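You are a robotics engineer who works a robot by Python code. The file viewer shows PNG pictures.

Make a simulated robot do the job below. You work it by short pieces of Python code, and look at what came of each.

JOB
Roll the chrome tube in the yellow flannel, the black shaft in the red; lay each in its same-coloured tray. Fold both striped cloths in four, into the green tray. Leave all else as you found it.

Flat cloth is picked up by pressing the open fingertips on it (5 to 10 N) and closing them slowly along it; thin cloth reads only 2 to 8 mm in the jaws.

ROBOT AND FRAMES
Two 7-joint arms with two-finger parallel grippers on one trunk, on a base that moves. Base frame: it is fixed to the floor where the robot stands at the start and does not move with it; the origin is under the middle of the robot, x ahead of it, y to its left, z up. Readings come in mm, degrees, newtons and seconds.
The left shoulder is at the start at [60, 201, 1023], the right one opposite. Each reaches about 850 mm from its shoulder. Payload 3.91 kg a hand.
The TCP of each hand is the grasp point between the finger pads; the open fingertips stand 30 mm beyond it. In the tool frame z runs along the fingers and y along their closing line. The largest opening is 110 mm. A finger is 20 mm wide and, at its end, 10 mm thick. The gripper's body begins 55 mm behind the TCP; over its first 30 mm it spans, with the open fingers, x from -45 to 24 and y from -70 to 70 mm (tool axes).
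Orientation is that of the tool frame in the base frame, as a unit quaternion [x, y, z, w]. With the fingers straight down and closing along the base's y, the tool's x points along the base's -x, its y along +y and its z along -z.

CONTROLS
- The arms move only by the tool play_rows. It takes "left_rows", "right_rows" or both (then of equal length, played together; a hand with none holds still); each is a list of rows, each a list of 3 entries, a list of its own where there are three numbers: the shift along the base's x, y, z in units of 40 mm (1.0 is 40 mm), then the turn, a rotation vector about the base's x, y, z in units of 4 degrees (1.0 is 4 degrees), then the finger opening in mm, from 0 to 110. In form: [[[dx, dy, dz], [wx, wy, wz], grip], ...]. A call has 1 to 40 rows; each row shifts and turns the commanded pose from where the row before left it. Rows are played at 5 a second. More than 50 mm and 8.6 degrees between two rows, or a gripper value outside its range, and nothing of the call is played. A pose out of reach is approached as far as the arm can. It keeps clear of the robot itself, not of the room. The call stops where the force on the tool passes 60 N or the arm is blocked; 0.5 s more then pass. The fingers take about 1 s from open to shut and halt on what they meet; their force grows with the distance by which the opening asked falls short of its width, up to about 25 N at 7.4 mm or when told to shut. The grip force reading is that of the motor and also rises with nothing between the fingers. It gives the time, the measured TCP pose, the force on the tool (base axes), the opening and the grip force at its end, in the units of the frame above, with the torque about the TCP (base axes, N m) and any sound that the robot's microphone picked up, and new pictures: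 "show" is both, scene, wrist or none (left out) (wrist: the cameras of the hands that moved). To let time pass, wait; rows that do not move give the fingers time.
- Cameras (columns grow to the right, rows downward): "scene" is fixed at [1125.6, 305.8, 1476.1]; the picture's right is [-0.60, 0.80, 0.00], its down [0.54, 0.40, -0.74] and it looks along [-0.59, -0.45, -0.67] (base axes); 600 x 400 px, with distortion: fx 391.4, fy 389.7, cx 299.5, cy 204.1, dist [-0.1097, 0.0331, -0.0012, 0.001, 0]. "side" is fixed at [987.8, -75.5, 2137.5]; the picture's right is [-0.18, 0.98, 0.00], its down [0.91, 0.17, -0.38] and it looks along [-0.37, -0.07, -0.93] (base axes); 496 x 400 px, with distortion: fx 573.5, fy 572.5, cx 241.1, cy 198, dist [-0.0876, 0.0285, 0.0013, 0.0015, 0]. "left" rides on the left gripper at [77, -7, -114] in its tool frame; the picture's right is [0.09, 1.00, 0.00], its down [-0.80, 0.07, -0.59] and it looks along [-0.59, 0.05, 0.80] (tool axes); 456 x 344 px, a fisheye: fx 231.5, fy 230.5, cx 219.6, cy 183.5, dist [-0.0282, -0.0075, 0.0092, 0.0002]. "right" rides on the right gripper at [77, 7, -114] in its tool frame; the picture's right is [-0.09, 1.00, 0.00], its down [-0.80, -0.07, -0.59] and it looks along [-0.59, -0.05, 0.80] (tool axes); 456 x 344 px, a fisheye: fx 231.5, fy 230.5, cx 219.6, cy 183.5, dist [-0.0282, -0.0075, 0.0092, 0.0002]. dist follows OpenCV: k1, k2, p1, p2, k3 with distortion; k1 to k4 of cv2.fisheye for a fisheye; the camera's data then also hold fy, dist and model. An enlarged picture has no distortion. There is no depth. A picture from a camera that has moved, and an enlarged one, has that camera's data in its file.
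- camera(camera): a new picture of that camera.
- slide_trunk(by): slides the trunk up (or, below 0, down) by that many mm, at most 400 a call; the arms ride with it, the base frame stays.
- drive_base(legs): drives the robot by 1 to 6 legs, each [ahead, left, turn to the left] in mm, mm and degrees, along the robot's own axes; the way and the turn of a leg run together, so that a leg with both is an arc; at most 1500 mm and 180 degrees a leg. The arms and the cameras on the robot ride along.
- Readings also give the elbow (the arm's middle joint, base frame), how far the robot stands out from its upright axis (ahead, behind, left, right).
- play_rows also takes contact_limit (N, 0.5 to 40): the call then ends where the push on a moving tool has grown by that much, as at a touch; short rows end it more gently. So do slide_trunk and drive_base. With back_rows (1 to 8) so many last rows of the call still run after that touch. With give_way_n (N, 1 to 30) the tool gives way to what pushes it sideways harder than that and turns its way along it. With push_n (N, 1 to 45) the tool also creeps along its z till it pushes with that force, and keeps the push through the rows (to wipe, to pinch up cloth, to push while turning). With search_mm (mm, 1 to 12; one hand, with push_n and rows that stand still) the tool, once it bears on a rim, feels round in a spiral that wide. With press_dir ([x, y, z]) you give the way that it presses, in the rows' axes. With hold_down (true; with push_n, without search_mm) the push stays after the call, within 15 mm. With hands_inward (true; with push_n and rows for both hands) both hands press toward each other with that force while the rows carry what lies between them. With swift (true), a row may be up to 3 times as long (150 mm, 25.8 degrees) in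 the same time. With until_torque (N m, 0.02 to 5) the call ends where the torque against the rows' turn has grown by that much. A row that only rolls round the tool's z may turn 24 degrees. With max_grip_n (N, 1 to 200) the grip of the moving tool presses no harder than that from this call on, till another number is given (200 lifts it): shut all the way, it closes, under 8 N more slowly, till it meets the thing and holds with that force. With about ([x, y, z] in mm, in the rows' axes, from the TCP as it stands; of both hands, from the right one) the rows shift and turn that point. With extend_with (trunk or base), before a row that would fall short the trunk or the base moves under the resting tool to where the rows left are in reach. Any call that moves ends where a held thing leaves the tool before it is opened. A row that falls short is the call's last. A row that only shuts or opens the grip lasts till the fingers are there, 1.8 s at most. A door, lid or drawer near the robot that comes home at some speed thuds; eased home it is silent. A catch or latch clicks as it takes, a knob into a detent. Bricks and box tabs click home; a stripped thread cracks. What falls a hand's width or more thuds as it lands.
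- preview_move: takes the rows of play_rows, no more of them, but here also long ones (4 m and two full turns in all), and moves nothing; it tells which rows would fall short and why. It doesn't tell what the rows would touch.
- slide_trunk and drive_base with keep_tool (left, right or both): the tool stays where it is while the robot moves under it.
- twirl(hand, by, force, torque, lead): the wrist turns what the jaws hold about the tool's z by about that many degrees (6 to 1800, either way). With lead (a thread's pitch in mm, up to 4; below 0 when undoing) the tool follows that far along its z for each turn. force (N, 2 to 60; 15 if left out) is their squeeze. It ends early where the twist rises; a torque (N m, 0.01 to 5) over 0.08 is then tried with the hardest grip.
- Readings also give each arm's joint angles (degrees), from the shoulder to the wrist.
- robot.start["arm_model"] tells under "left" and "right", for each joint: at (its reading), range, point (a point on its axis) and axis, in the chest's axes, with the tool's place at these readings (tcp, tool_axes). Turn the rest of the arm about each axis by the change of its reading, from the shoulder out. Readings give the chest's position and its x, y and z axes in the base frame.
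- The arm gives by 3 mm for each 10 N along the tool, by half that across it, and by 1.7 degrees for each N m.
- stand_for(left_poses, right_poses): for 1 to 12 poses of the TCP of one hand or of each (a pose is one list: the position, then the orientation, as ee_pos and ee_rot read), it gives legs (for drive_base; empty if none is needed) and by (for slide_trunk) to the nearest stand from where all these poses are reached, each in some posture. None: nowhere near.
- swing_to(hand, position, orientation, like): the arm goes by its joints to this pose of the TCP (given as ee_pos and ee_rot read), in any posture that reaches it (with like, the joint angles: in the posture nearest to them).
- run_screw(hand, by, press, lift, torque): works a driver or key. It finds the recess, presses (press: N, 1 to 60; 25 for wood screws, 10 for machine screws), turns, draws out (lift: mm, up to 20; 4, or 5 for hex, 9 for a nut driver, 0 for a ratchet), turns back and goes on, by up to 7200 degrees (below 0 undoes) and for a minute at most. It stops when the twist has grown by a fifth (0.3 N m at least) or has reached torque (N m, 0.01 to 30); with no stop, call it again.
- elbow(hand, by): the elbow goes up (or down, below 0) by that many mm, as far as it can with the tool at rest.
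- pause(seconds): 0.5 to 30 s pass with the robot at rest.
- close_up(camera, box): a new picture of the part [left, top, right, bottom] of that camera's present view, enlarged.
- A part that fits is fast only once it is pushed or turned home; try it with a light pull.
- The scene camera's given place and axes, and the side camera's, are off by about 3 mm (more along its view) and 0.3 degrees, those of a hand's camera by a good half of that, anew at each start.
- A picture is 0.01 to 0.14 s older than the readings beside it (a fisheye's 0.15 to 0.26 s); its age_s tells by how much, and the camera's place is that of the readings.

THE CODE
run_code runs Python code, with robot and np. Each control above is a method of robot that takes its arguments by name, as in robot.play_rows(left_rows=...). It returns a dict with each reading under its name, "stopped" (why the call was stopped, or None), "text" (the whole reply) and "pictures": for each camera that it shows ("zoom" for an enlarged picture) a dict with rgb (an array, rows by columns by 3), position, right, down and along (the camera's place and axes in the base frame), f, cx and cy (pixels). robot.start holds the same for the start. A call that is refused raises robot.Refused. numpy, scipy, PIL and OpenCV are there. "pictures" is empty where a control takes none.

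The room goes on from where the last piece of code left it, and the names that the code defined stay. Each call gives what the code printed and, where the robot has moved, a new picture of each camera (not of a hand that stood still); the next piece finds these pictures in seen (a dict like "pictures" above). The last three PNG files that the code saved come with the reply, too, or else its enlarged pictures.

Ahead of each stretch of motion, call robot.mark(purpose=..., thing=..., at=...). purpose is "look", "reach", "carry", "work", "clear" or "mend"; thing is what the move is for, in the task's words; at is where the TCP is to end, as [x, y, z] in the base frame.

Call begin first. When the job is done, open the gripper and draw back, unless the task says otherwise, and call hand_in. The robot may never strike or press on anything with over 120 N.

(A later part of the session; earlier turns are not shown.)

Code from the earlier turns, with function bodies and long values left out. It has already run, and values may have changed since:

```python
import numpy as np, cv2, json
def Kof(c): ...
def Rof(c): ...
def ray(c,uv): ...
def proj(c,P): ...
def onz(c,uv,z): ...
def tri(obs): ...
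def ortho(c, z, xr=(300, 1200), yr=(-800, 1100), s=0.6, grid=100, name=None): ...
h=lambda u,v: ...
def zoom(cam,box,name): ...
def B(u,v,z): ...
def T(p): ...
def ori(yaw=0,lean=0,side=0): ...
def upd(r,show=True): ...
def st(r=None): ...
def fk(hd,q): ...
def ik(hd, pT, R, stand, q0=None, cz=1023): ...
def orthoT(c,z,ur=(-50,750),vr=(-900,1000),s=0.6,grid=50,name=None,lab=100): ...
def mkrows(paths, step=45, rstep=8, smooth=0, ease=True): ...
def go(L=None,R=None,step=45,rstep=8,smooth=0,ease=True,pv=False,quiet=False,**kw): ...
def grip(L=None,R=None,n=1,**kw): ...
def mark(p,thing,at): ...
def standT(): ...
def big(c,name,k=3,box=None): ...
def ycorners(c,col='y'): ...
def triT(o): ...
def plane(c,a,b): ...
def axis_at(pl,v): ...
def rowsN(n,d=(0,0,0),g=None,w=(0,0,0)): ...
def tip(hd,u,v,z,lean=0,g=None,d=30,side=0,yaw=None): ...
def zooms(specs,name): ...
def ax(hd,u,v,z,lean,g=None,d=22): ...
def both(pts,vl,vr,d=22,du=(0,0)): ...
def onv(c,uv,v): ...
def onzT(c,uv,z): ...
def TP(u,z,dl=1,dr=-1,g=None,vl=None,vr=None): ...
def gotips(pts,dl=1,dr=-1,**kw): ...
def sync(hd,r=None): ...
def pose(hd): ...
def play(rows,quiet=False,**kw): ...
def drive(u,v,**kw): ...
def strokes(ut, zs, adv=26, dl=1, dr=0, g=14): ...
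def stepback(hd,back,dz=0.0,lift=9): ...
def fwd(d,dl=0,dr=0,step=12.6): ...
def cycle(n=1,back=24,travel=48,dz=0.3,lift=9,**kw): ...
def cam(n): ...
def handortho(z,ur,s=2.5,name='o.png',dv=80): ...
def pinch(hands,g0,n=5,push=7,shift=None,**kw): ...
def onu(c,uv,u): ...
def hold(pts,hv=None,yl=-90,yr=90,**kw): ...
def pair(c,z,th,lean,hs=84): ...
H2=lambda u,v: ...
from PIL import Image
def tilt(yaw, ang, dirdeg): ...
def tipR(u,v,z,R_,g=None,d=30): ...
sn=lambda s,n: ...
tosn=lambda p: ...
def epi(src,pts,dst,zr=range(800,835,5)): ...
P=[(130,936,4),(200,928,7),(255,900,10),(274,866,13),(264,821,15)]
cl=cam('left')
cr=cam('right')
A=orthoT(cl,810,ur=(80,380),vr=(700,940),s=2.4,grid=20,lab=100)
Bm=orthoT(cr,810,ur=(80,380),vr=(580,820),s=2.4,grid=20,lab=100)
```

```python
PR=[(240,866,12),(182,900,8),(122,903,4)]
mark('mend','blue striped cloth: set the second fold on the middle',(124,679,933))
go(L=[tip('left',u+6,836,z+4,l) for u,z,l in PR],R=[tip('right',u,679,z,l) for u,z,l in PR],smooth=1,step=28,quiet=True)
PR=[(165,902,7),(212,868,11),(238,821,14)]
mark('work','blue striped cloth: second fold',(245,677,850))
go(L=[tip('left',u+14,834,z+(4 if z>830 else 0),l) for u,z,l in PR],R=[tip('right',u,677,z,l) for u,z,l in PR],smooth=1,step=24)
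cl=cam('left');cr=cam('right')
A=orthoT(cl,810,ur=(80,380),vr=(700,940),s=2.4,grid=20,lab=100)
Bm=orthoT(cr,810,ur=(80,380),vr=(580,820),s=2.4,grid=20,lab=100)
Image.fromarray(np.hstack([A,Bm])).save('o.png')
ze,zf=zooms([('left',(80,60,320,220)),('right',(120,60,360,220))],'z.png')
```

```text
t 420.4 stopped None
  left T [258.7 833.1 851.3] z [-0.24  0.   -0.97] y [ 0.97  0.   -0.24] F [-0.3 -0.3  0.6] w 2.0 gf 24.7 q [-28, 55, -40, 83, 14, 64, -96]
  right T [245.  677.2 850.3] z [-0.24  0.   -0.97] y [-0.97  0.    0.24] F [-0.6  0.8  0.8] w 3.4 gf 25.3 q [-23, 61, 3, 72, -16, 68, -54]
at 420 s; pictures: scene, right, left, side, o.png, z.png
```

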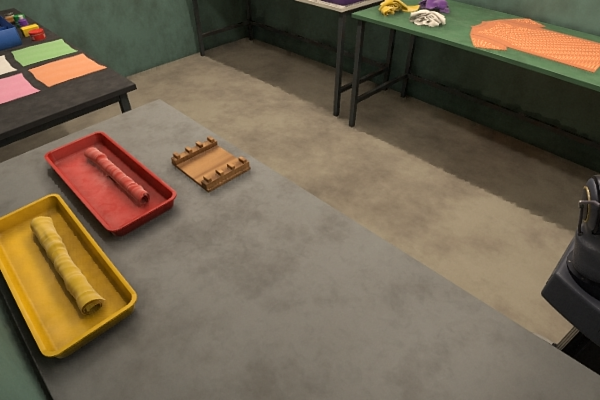

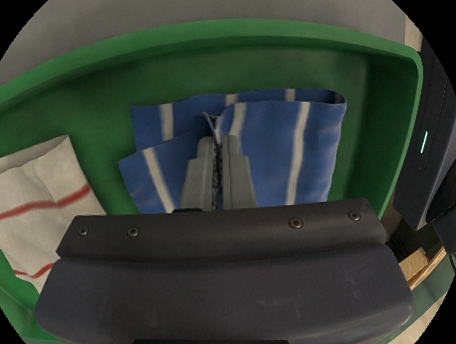

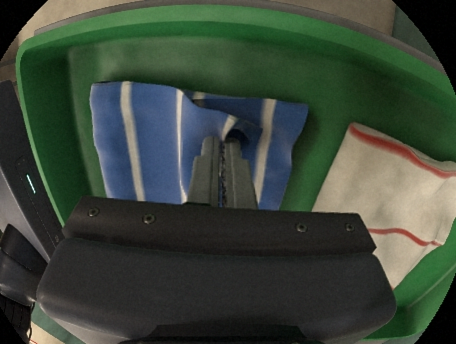

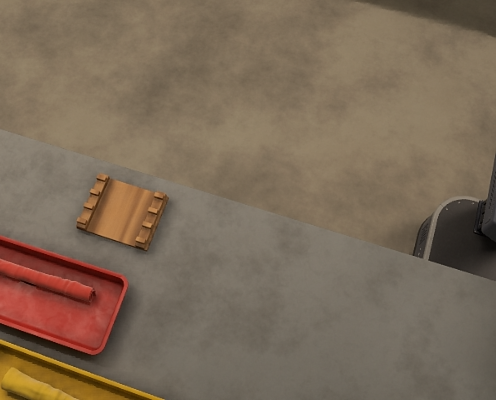

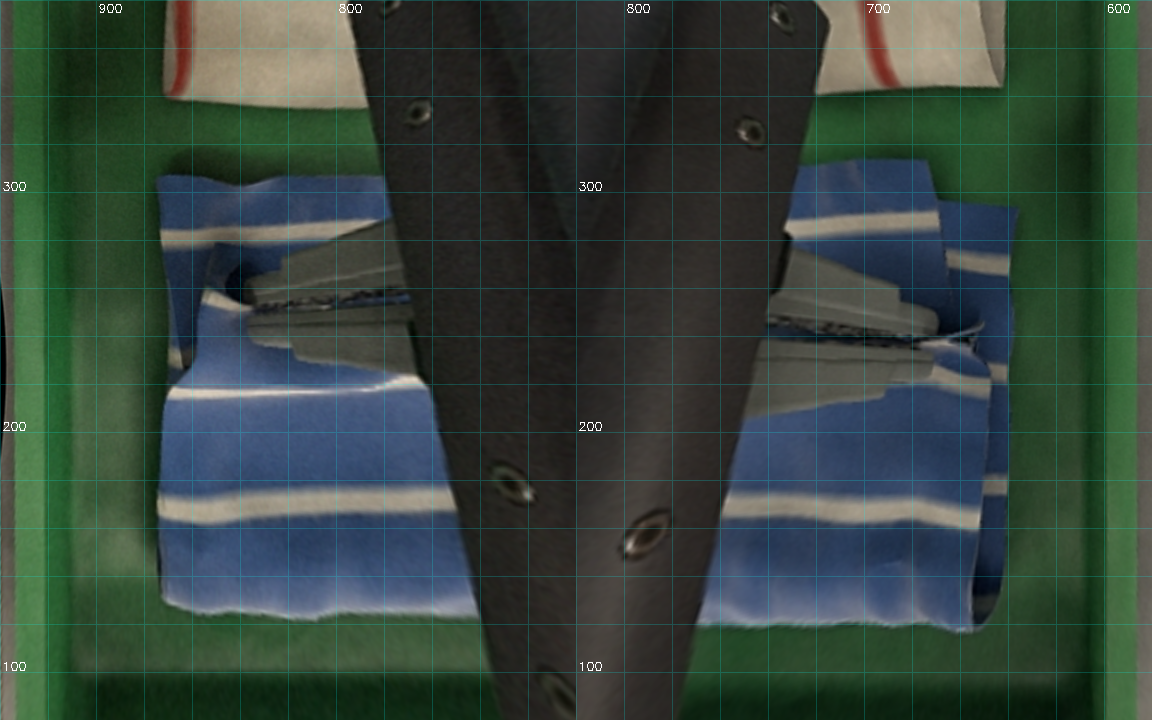

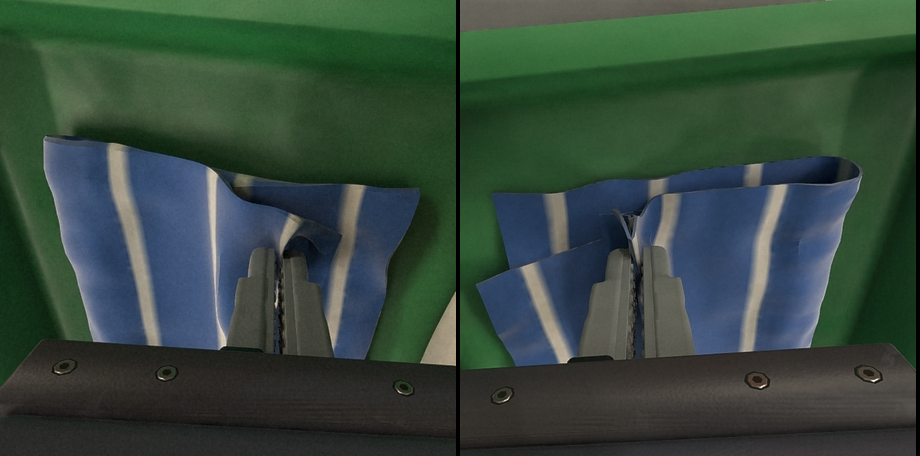

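```python
mark('clear','blue striped cloth: let go and smooth the hem',(315,677,930))
go(L=[tip('left',262,835,821,14)],R=[tip('right',243,676,821,14)],quiet=True)
play({'left':rowsN(3,g=[10,20,22]),'right':rowsN(3,g=[10,20,22])},quiet=True)
go(L=[tip('left',288,835,821,10,22),tip('left',316,835,826,5,22),tip('left',322,835,900,0,34)],
   R=[tip('right',278,676,821,10,22),tip('right',314,676,825,5,22),tip('right',320,676,900,0,34)],step=22)
cl=cam('left');cr=cam('right')
A=orthoT(cl,812,ur=(80,560),vr=(620,940),s=1.8,grid=20,lab=100)
Bm=orthoT(cr,812,ur=(80,560),vr=(580,900),s=1.8,grid=20,lab=100)
Image.fromarray(np.hstack([A,Bm])).save('o.png')
ze,zf=zooms([('left',(40,60,260,220)),('right',(180,60,400,220))],'z.png')
```

```text
t 427.6 stopped None
  left T [321.7 834.8 930.8] z [ 0.  0. -1.] y [1. 0. 0.] F [0.1 0.  0. ] w 32.6 gf 0.0 q [-31, 50, -44, 76, 13, 64, -96]
  right T [319.  675.7 930. ] z [-0. -0. -1.] y [-1.  0.  0.] F [-0.4 -0.2  0. ] w 35.0 gf 0.1 q [-26, 58, 1, 62, -20, 71, -56]
at 428 s; pictures: scene, right, left, side, o.png, z.png
```

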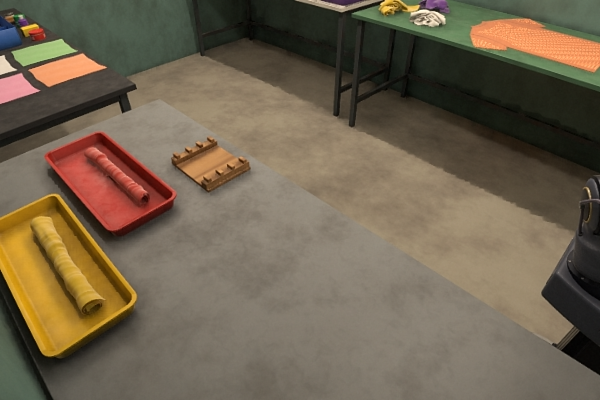

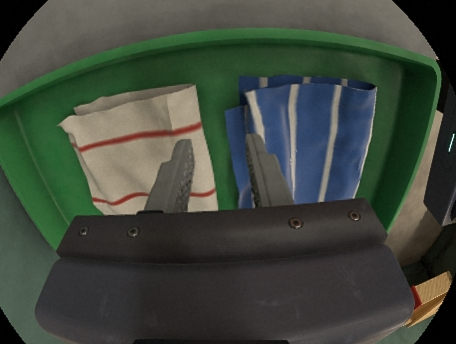

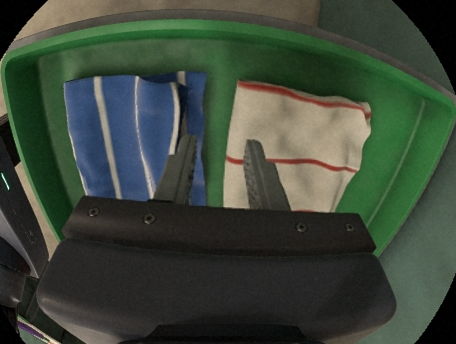

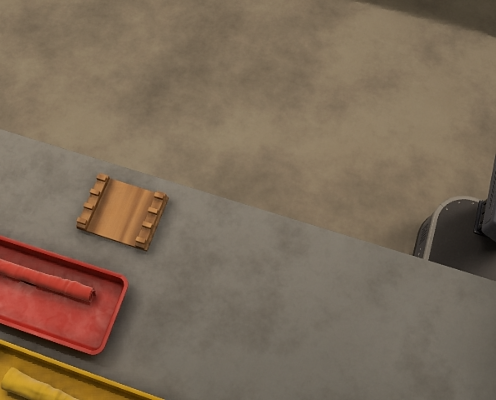

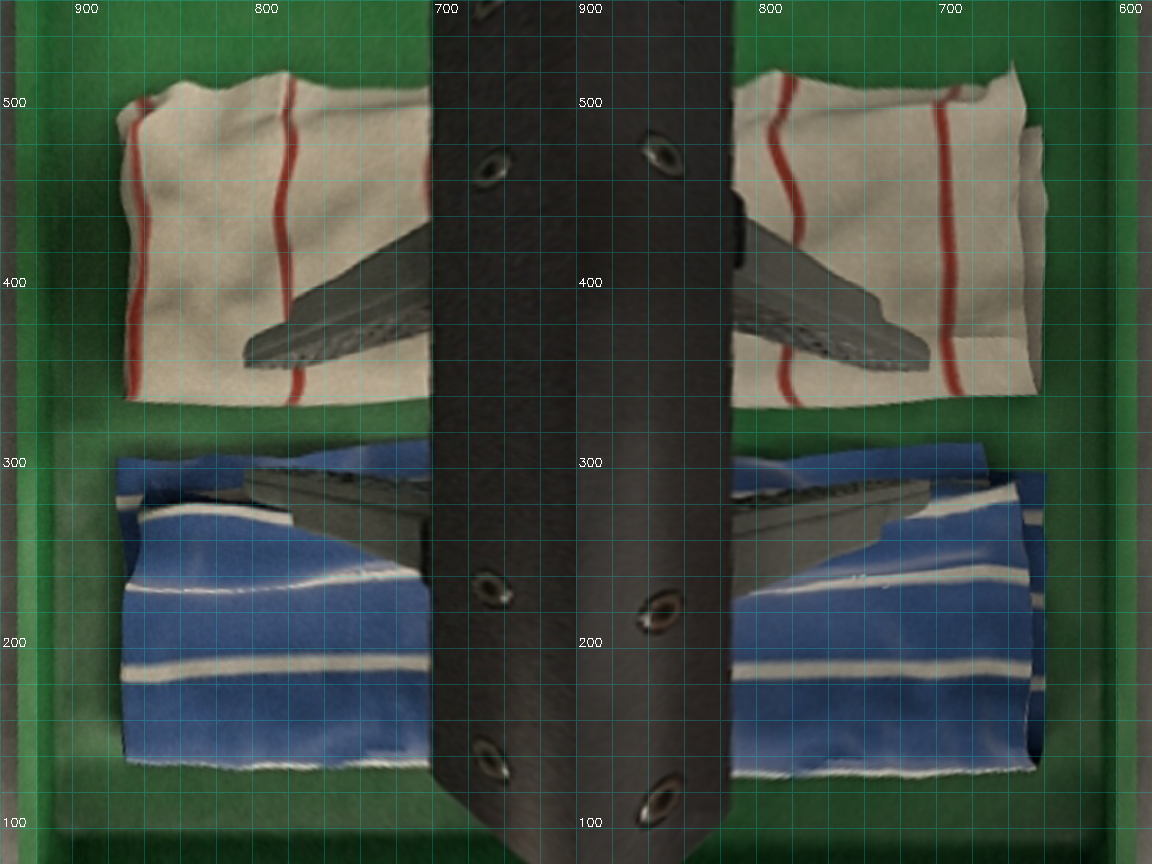

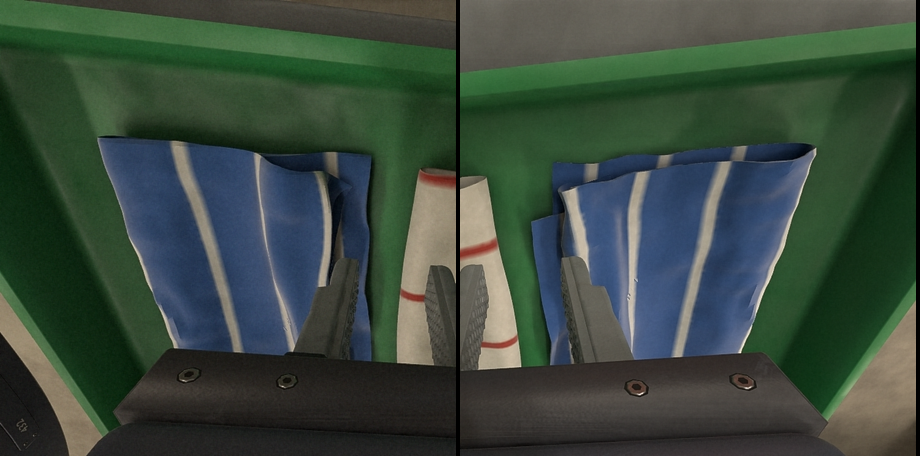

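```python
ze,zf=zooms([('left',(135,60,215,160)),('right',(215,65,295,165))],'z.png')
Image.open('z.png').resize((1600,800),Image.LANCZOS).save('z.png')
```

```text
at 428 s; pictures: z.png
```

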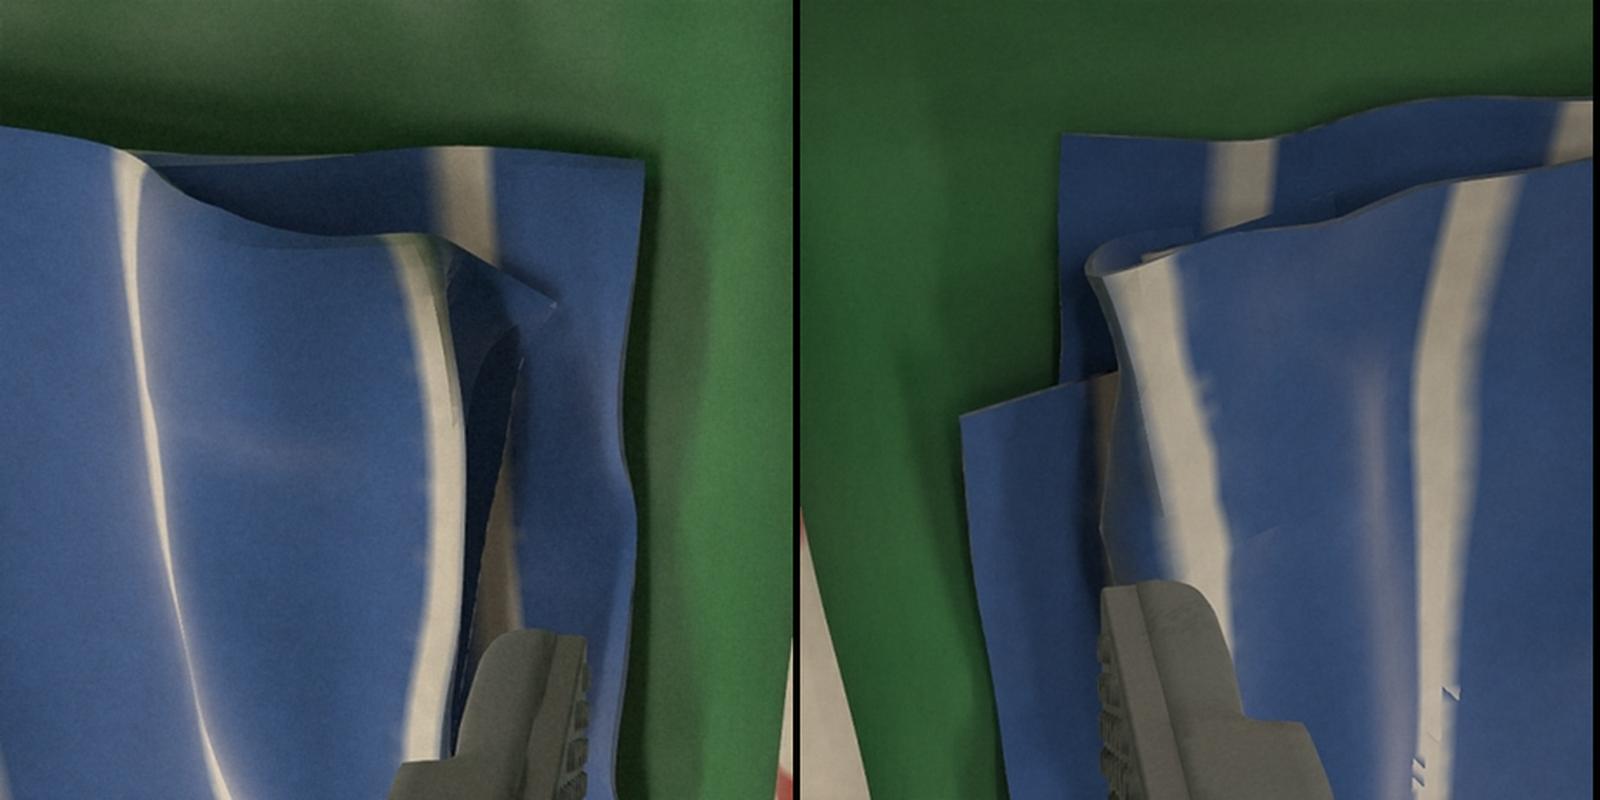

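```python
za,zb=zooms([('left',(120,150,200,210)),('right',(230,130,310,210))],'z.png')
Image.open('z.png').resize((1600,800),Image.LANCZOS).save('z.png')
print(T(cam('left')['position']),T(cam('right')['position']), za['rgb'].shape)
for z in (812,822,832,842):
    print(z,'R curl',onzT(zf,(167,152),z),'R corner',onzT(zf,(272,121),z),'L corner',onzT(ze,(319,174),z),'L s7',onzT(ze,(240,135),z))
```

```text
[ 315.48528436  910.98483816 1044.9       ] [ 312.76146603  599.00684083 1043.2       ] (456, 456, 3)
812 R curl [293.4 655.9 812. ] R corner [267.8 651.  812. ] L corner [294.6 855.4 812. ] L s7 [274.7 862.8 812. ]
822 R curl [294.2 653.5 822. ] R corner [269.7 648.8 822. ] L corner [295.5 857.8 822. ] L s7 [276.5 864.9 822. ]
832 R curl [295.1 651.  832. ] R corner [271.7 646.5 832. ] L corner [296.4 860.1 832. ] L s7 [278.2 867.  832. ]
842 R curl [295.9 648.5 842. ] R corner [273.6 644.3 842. ] L corner [297.3 862.5 842. ] L s7 [280. 869. 842.]
at 428 s; pictures: z.png
```

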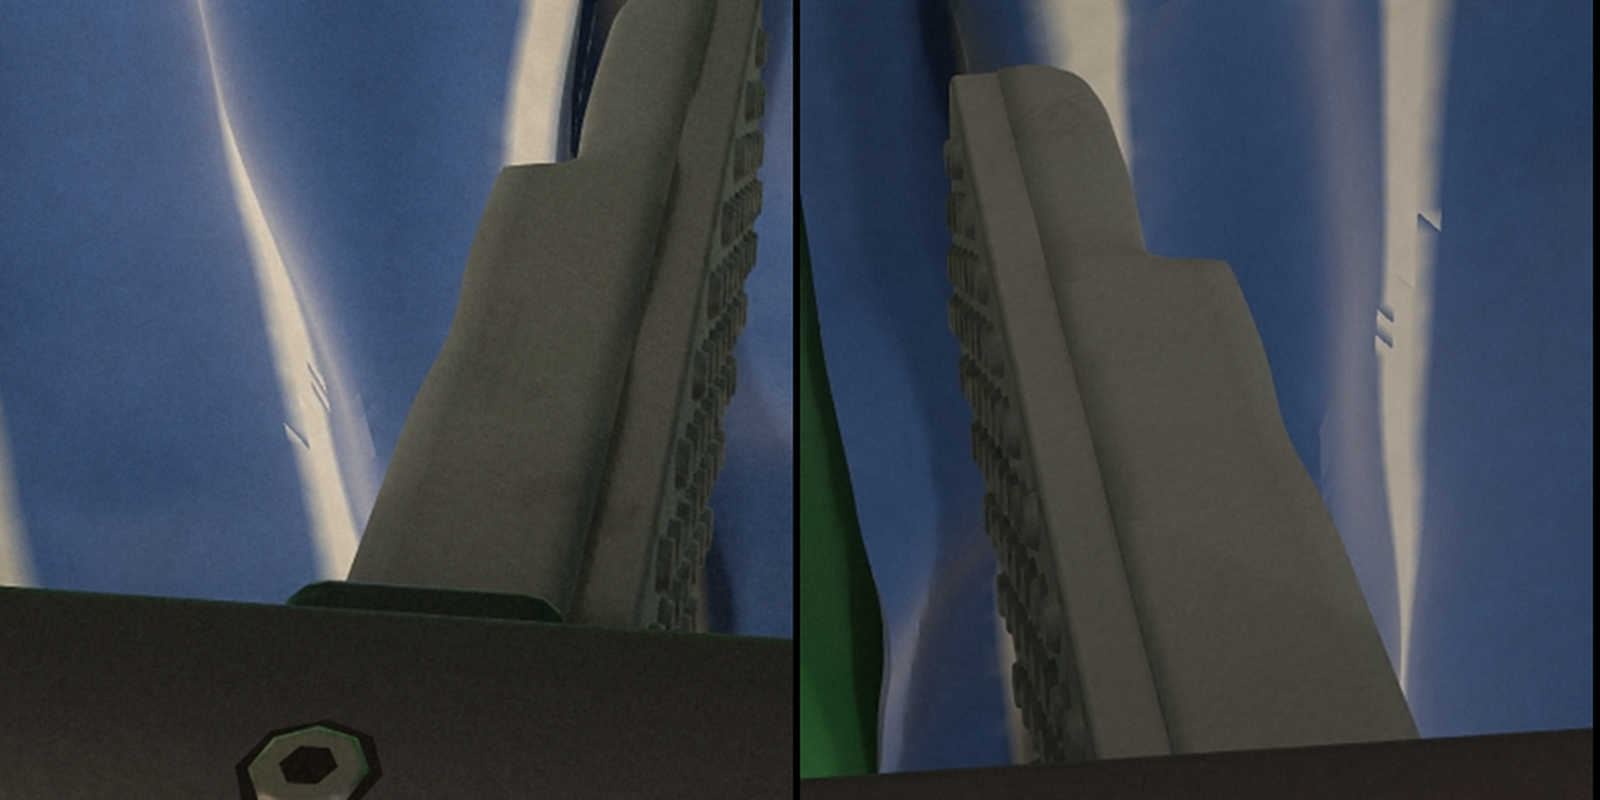

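```python
k=916/1600;ky=456/800
print(triT([(za,(297*k,436*ky)),(zb,(1430*k-460,221*ky))]))
print(triT([(za,(319*k,388*ky)),(zb,(1385*k-460,328*ky))]))
```

```text
(array([236. , 729.9, 809.9]), array([1.7, 1.7]))
(array([241.4, 741.9, 814.6]), array([1.6, 1.6]))
at 428 s; pictures: none, as the robot has not moved
```

```python
mark('clear','hands away from the green tray',(240,600,1080))
go(L=[tip('left',245,870,1050,-8,60)],R=[tip('right',245,600,1050,-8,60)])
cl=cam('left');cr=cam('right')
A=orthoT(cl,812,ur=(40,650),vr=(560,960),s=1.4,grid=50,lab=100)
Bm=orthoT(cr,812,ur=(40,650),vr=(560,960),s=1.4,grid=50,lab=100)
Image.fromarray(np.hstack([A,Bm])).save('o.png')
ze,zf=zooms([('scene',(0,120,270,370)),('side',(0,160,200,400))],'z.png')
s0=robot.start['pictures']['scene']['rgb']; Image.fromarray(np.hstack([s0,cam('scene')['rgb']])).save('cmp.png')
```

```text
t 429.5 stopped None
  left T [ 239.9  869.7 1080.6] z [ 0.14  0.01 -0.99] y [0.99 0.   0.14] F [ 0.5 -0.2  0.4] w 60.9 gf 0.1 q [-51, 23, -54, 88, -2, 69, -90]
  right T [ 240.   599.4 1079.9] z [ 0.14  0.   -0.99] y [-0.99  0.   -0.14] F [0.  0.  0.3] w 60.2 gf 0.1 q [-29, 28, 1, 82, -23, 75, -55]
at 430 s; pictures: scene, right, left, side, o.png, z.png, cmp.png
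```

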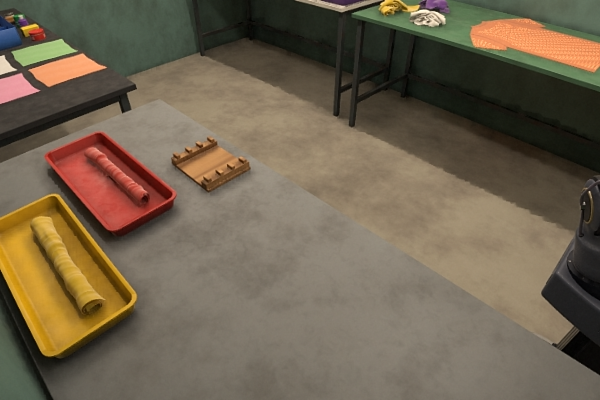

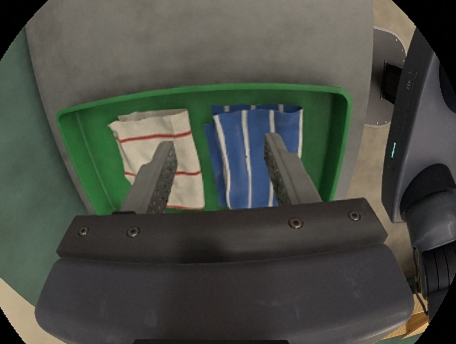

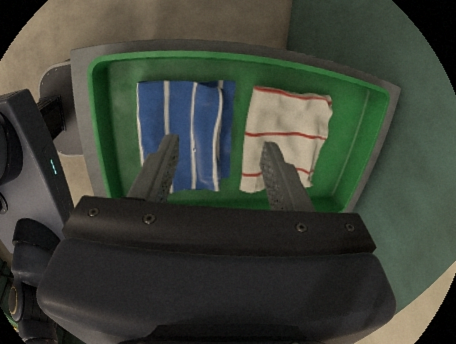

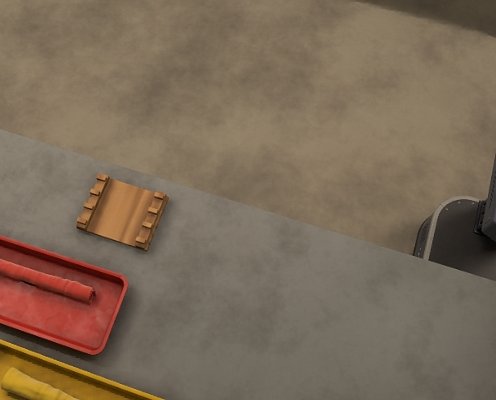

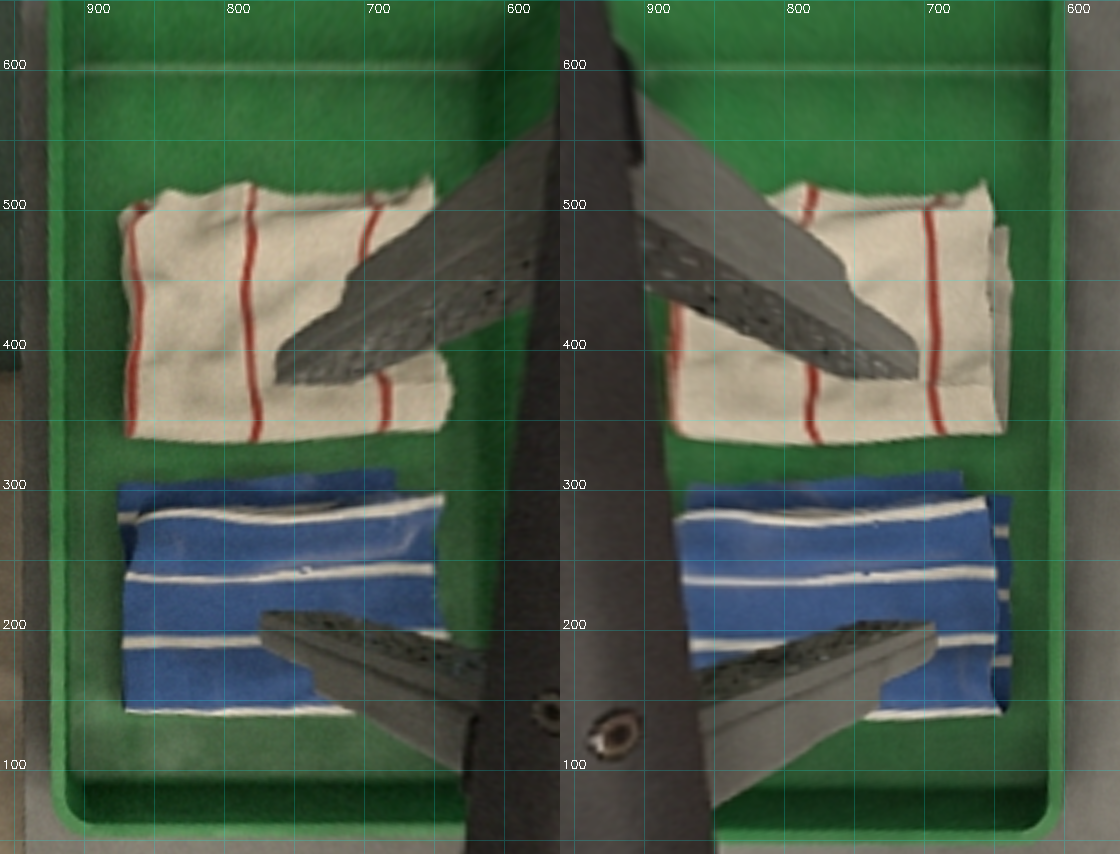

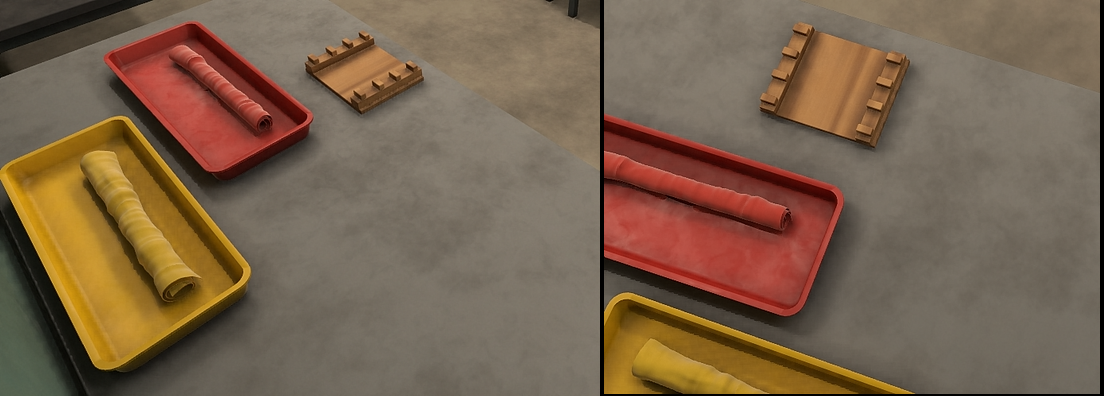

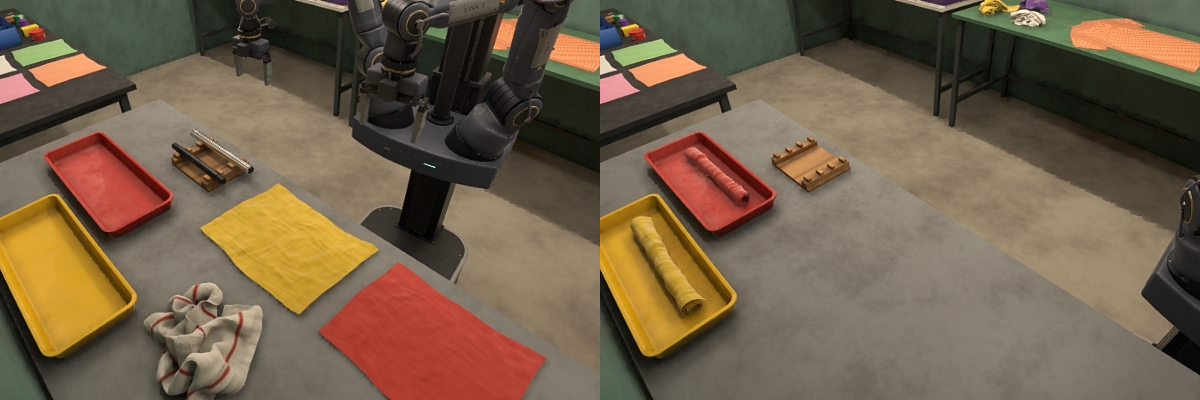

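Request:
hand_in()

```text
Handed in.
```

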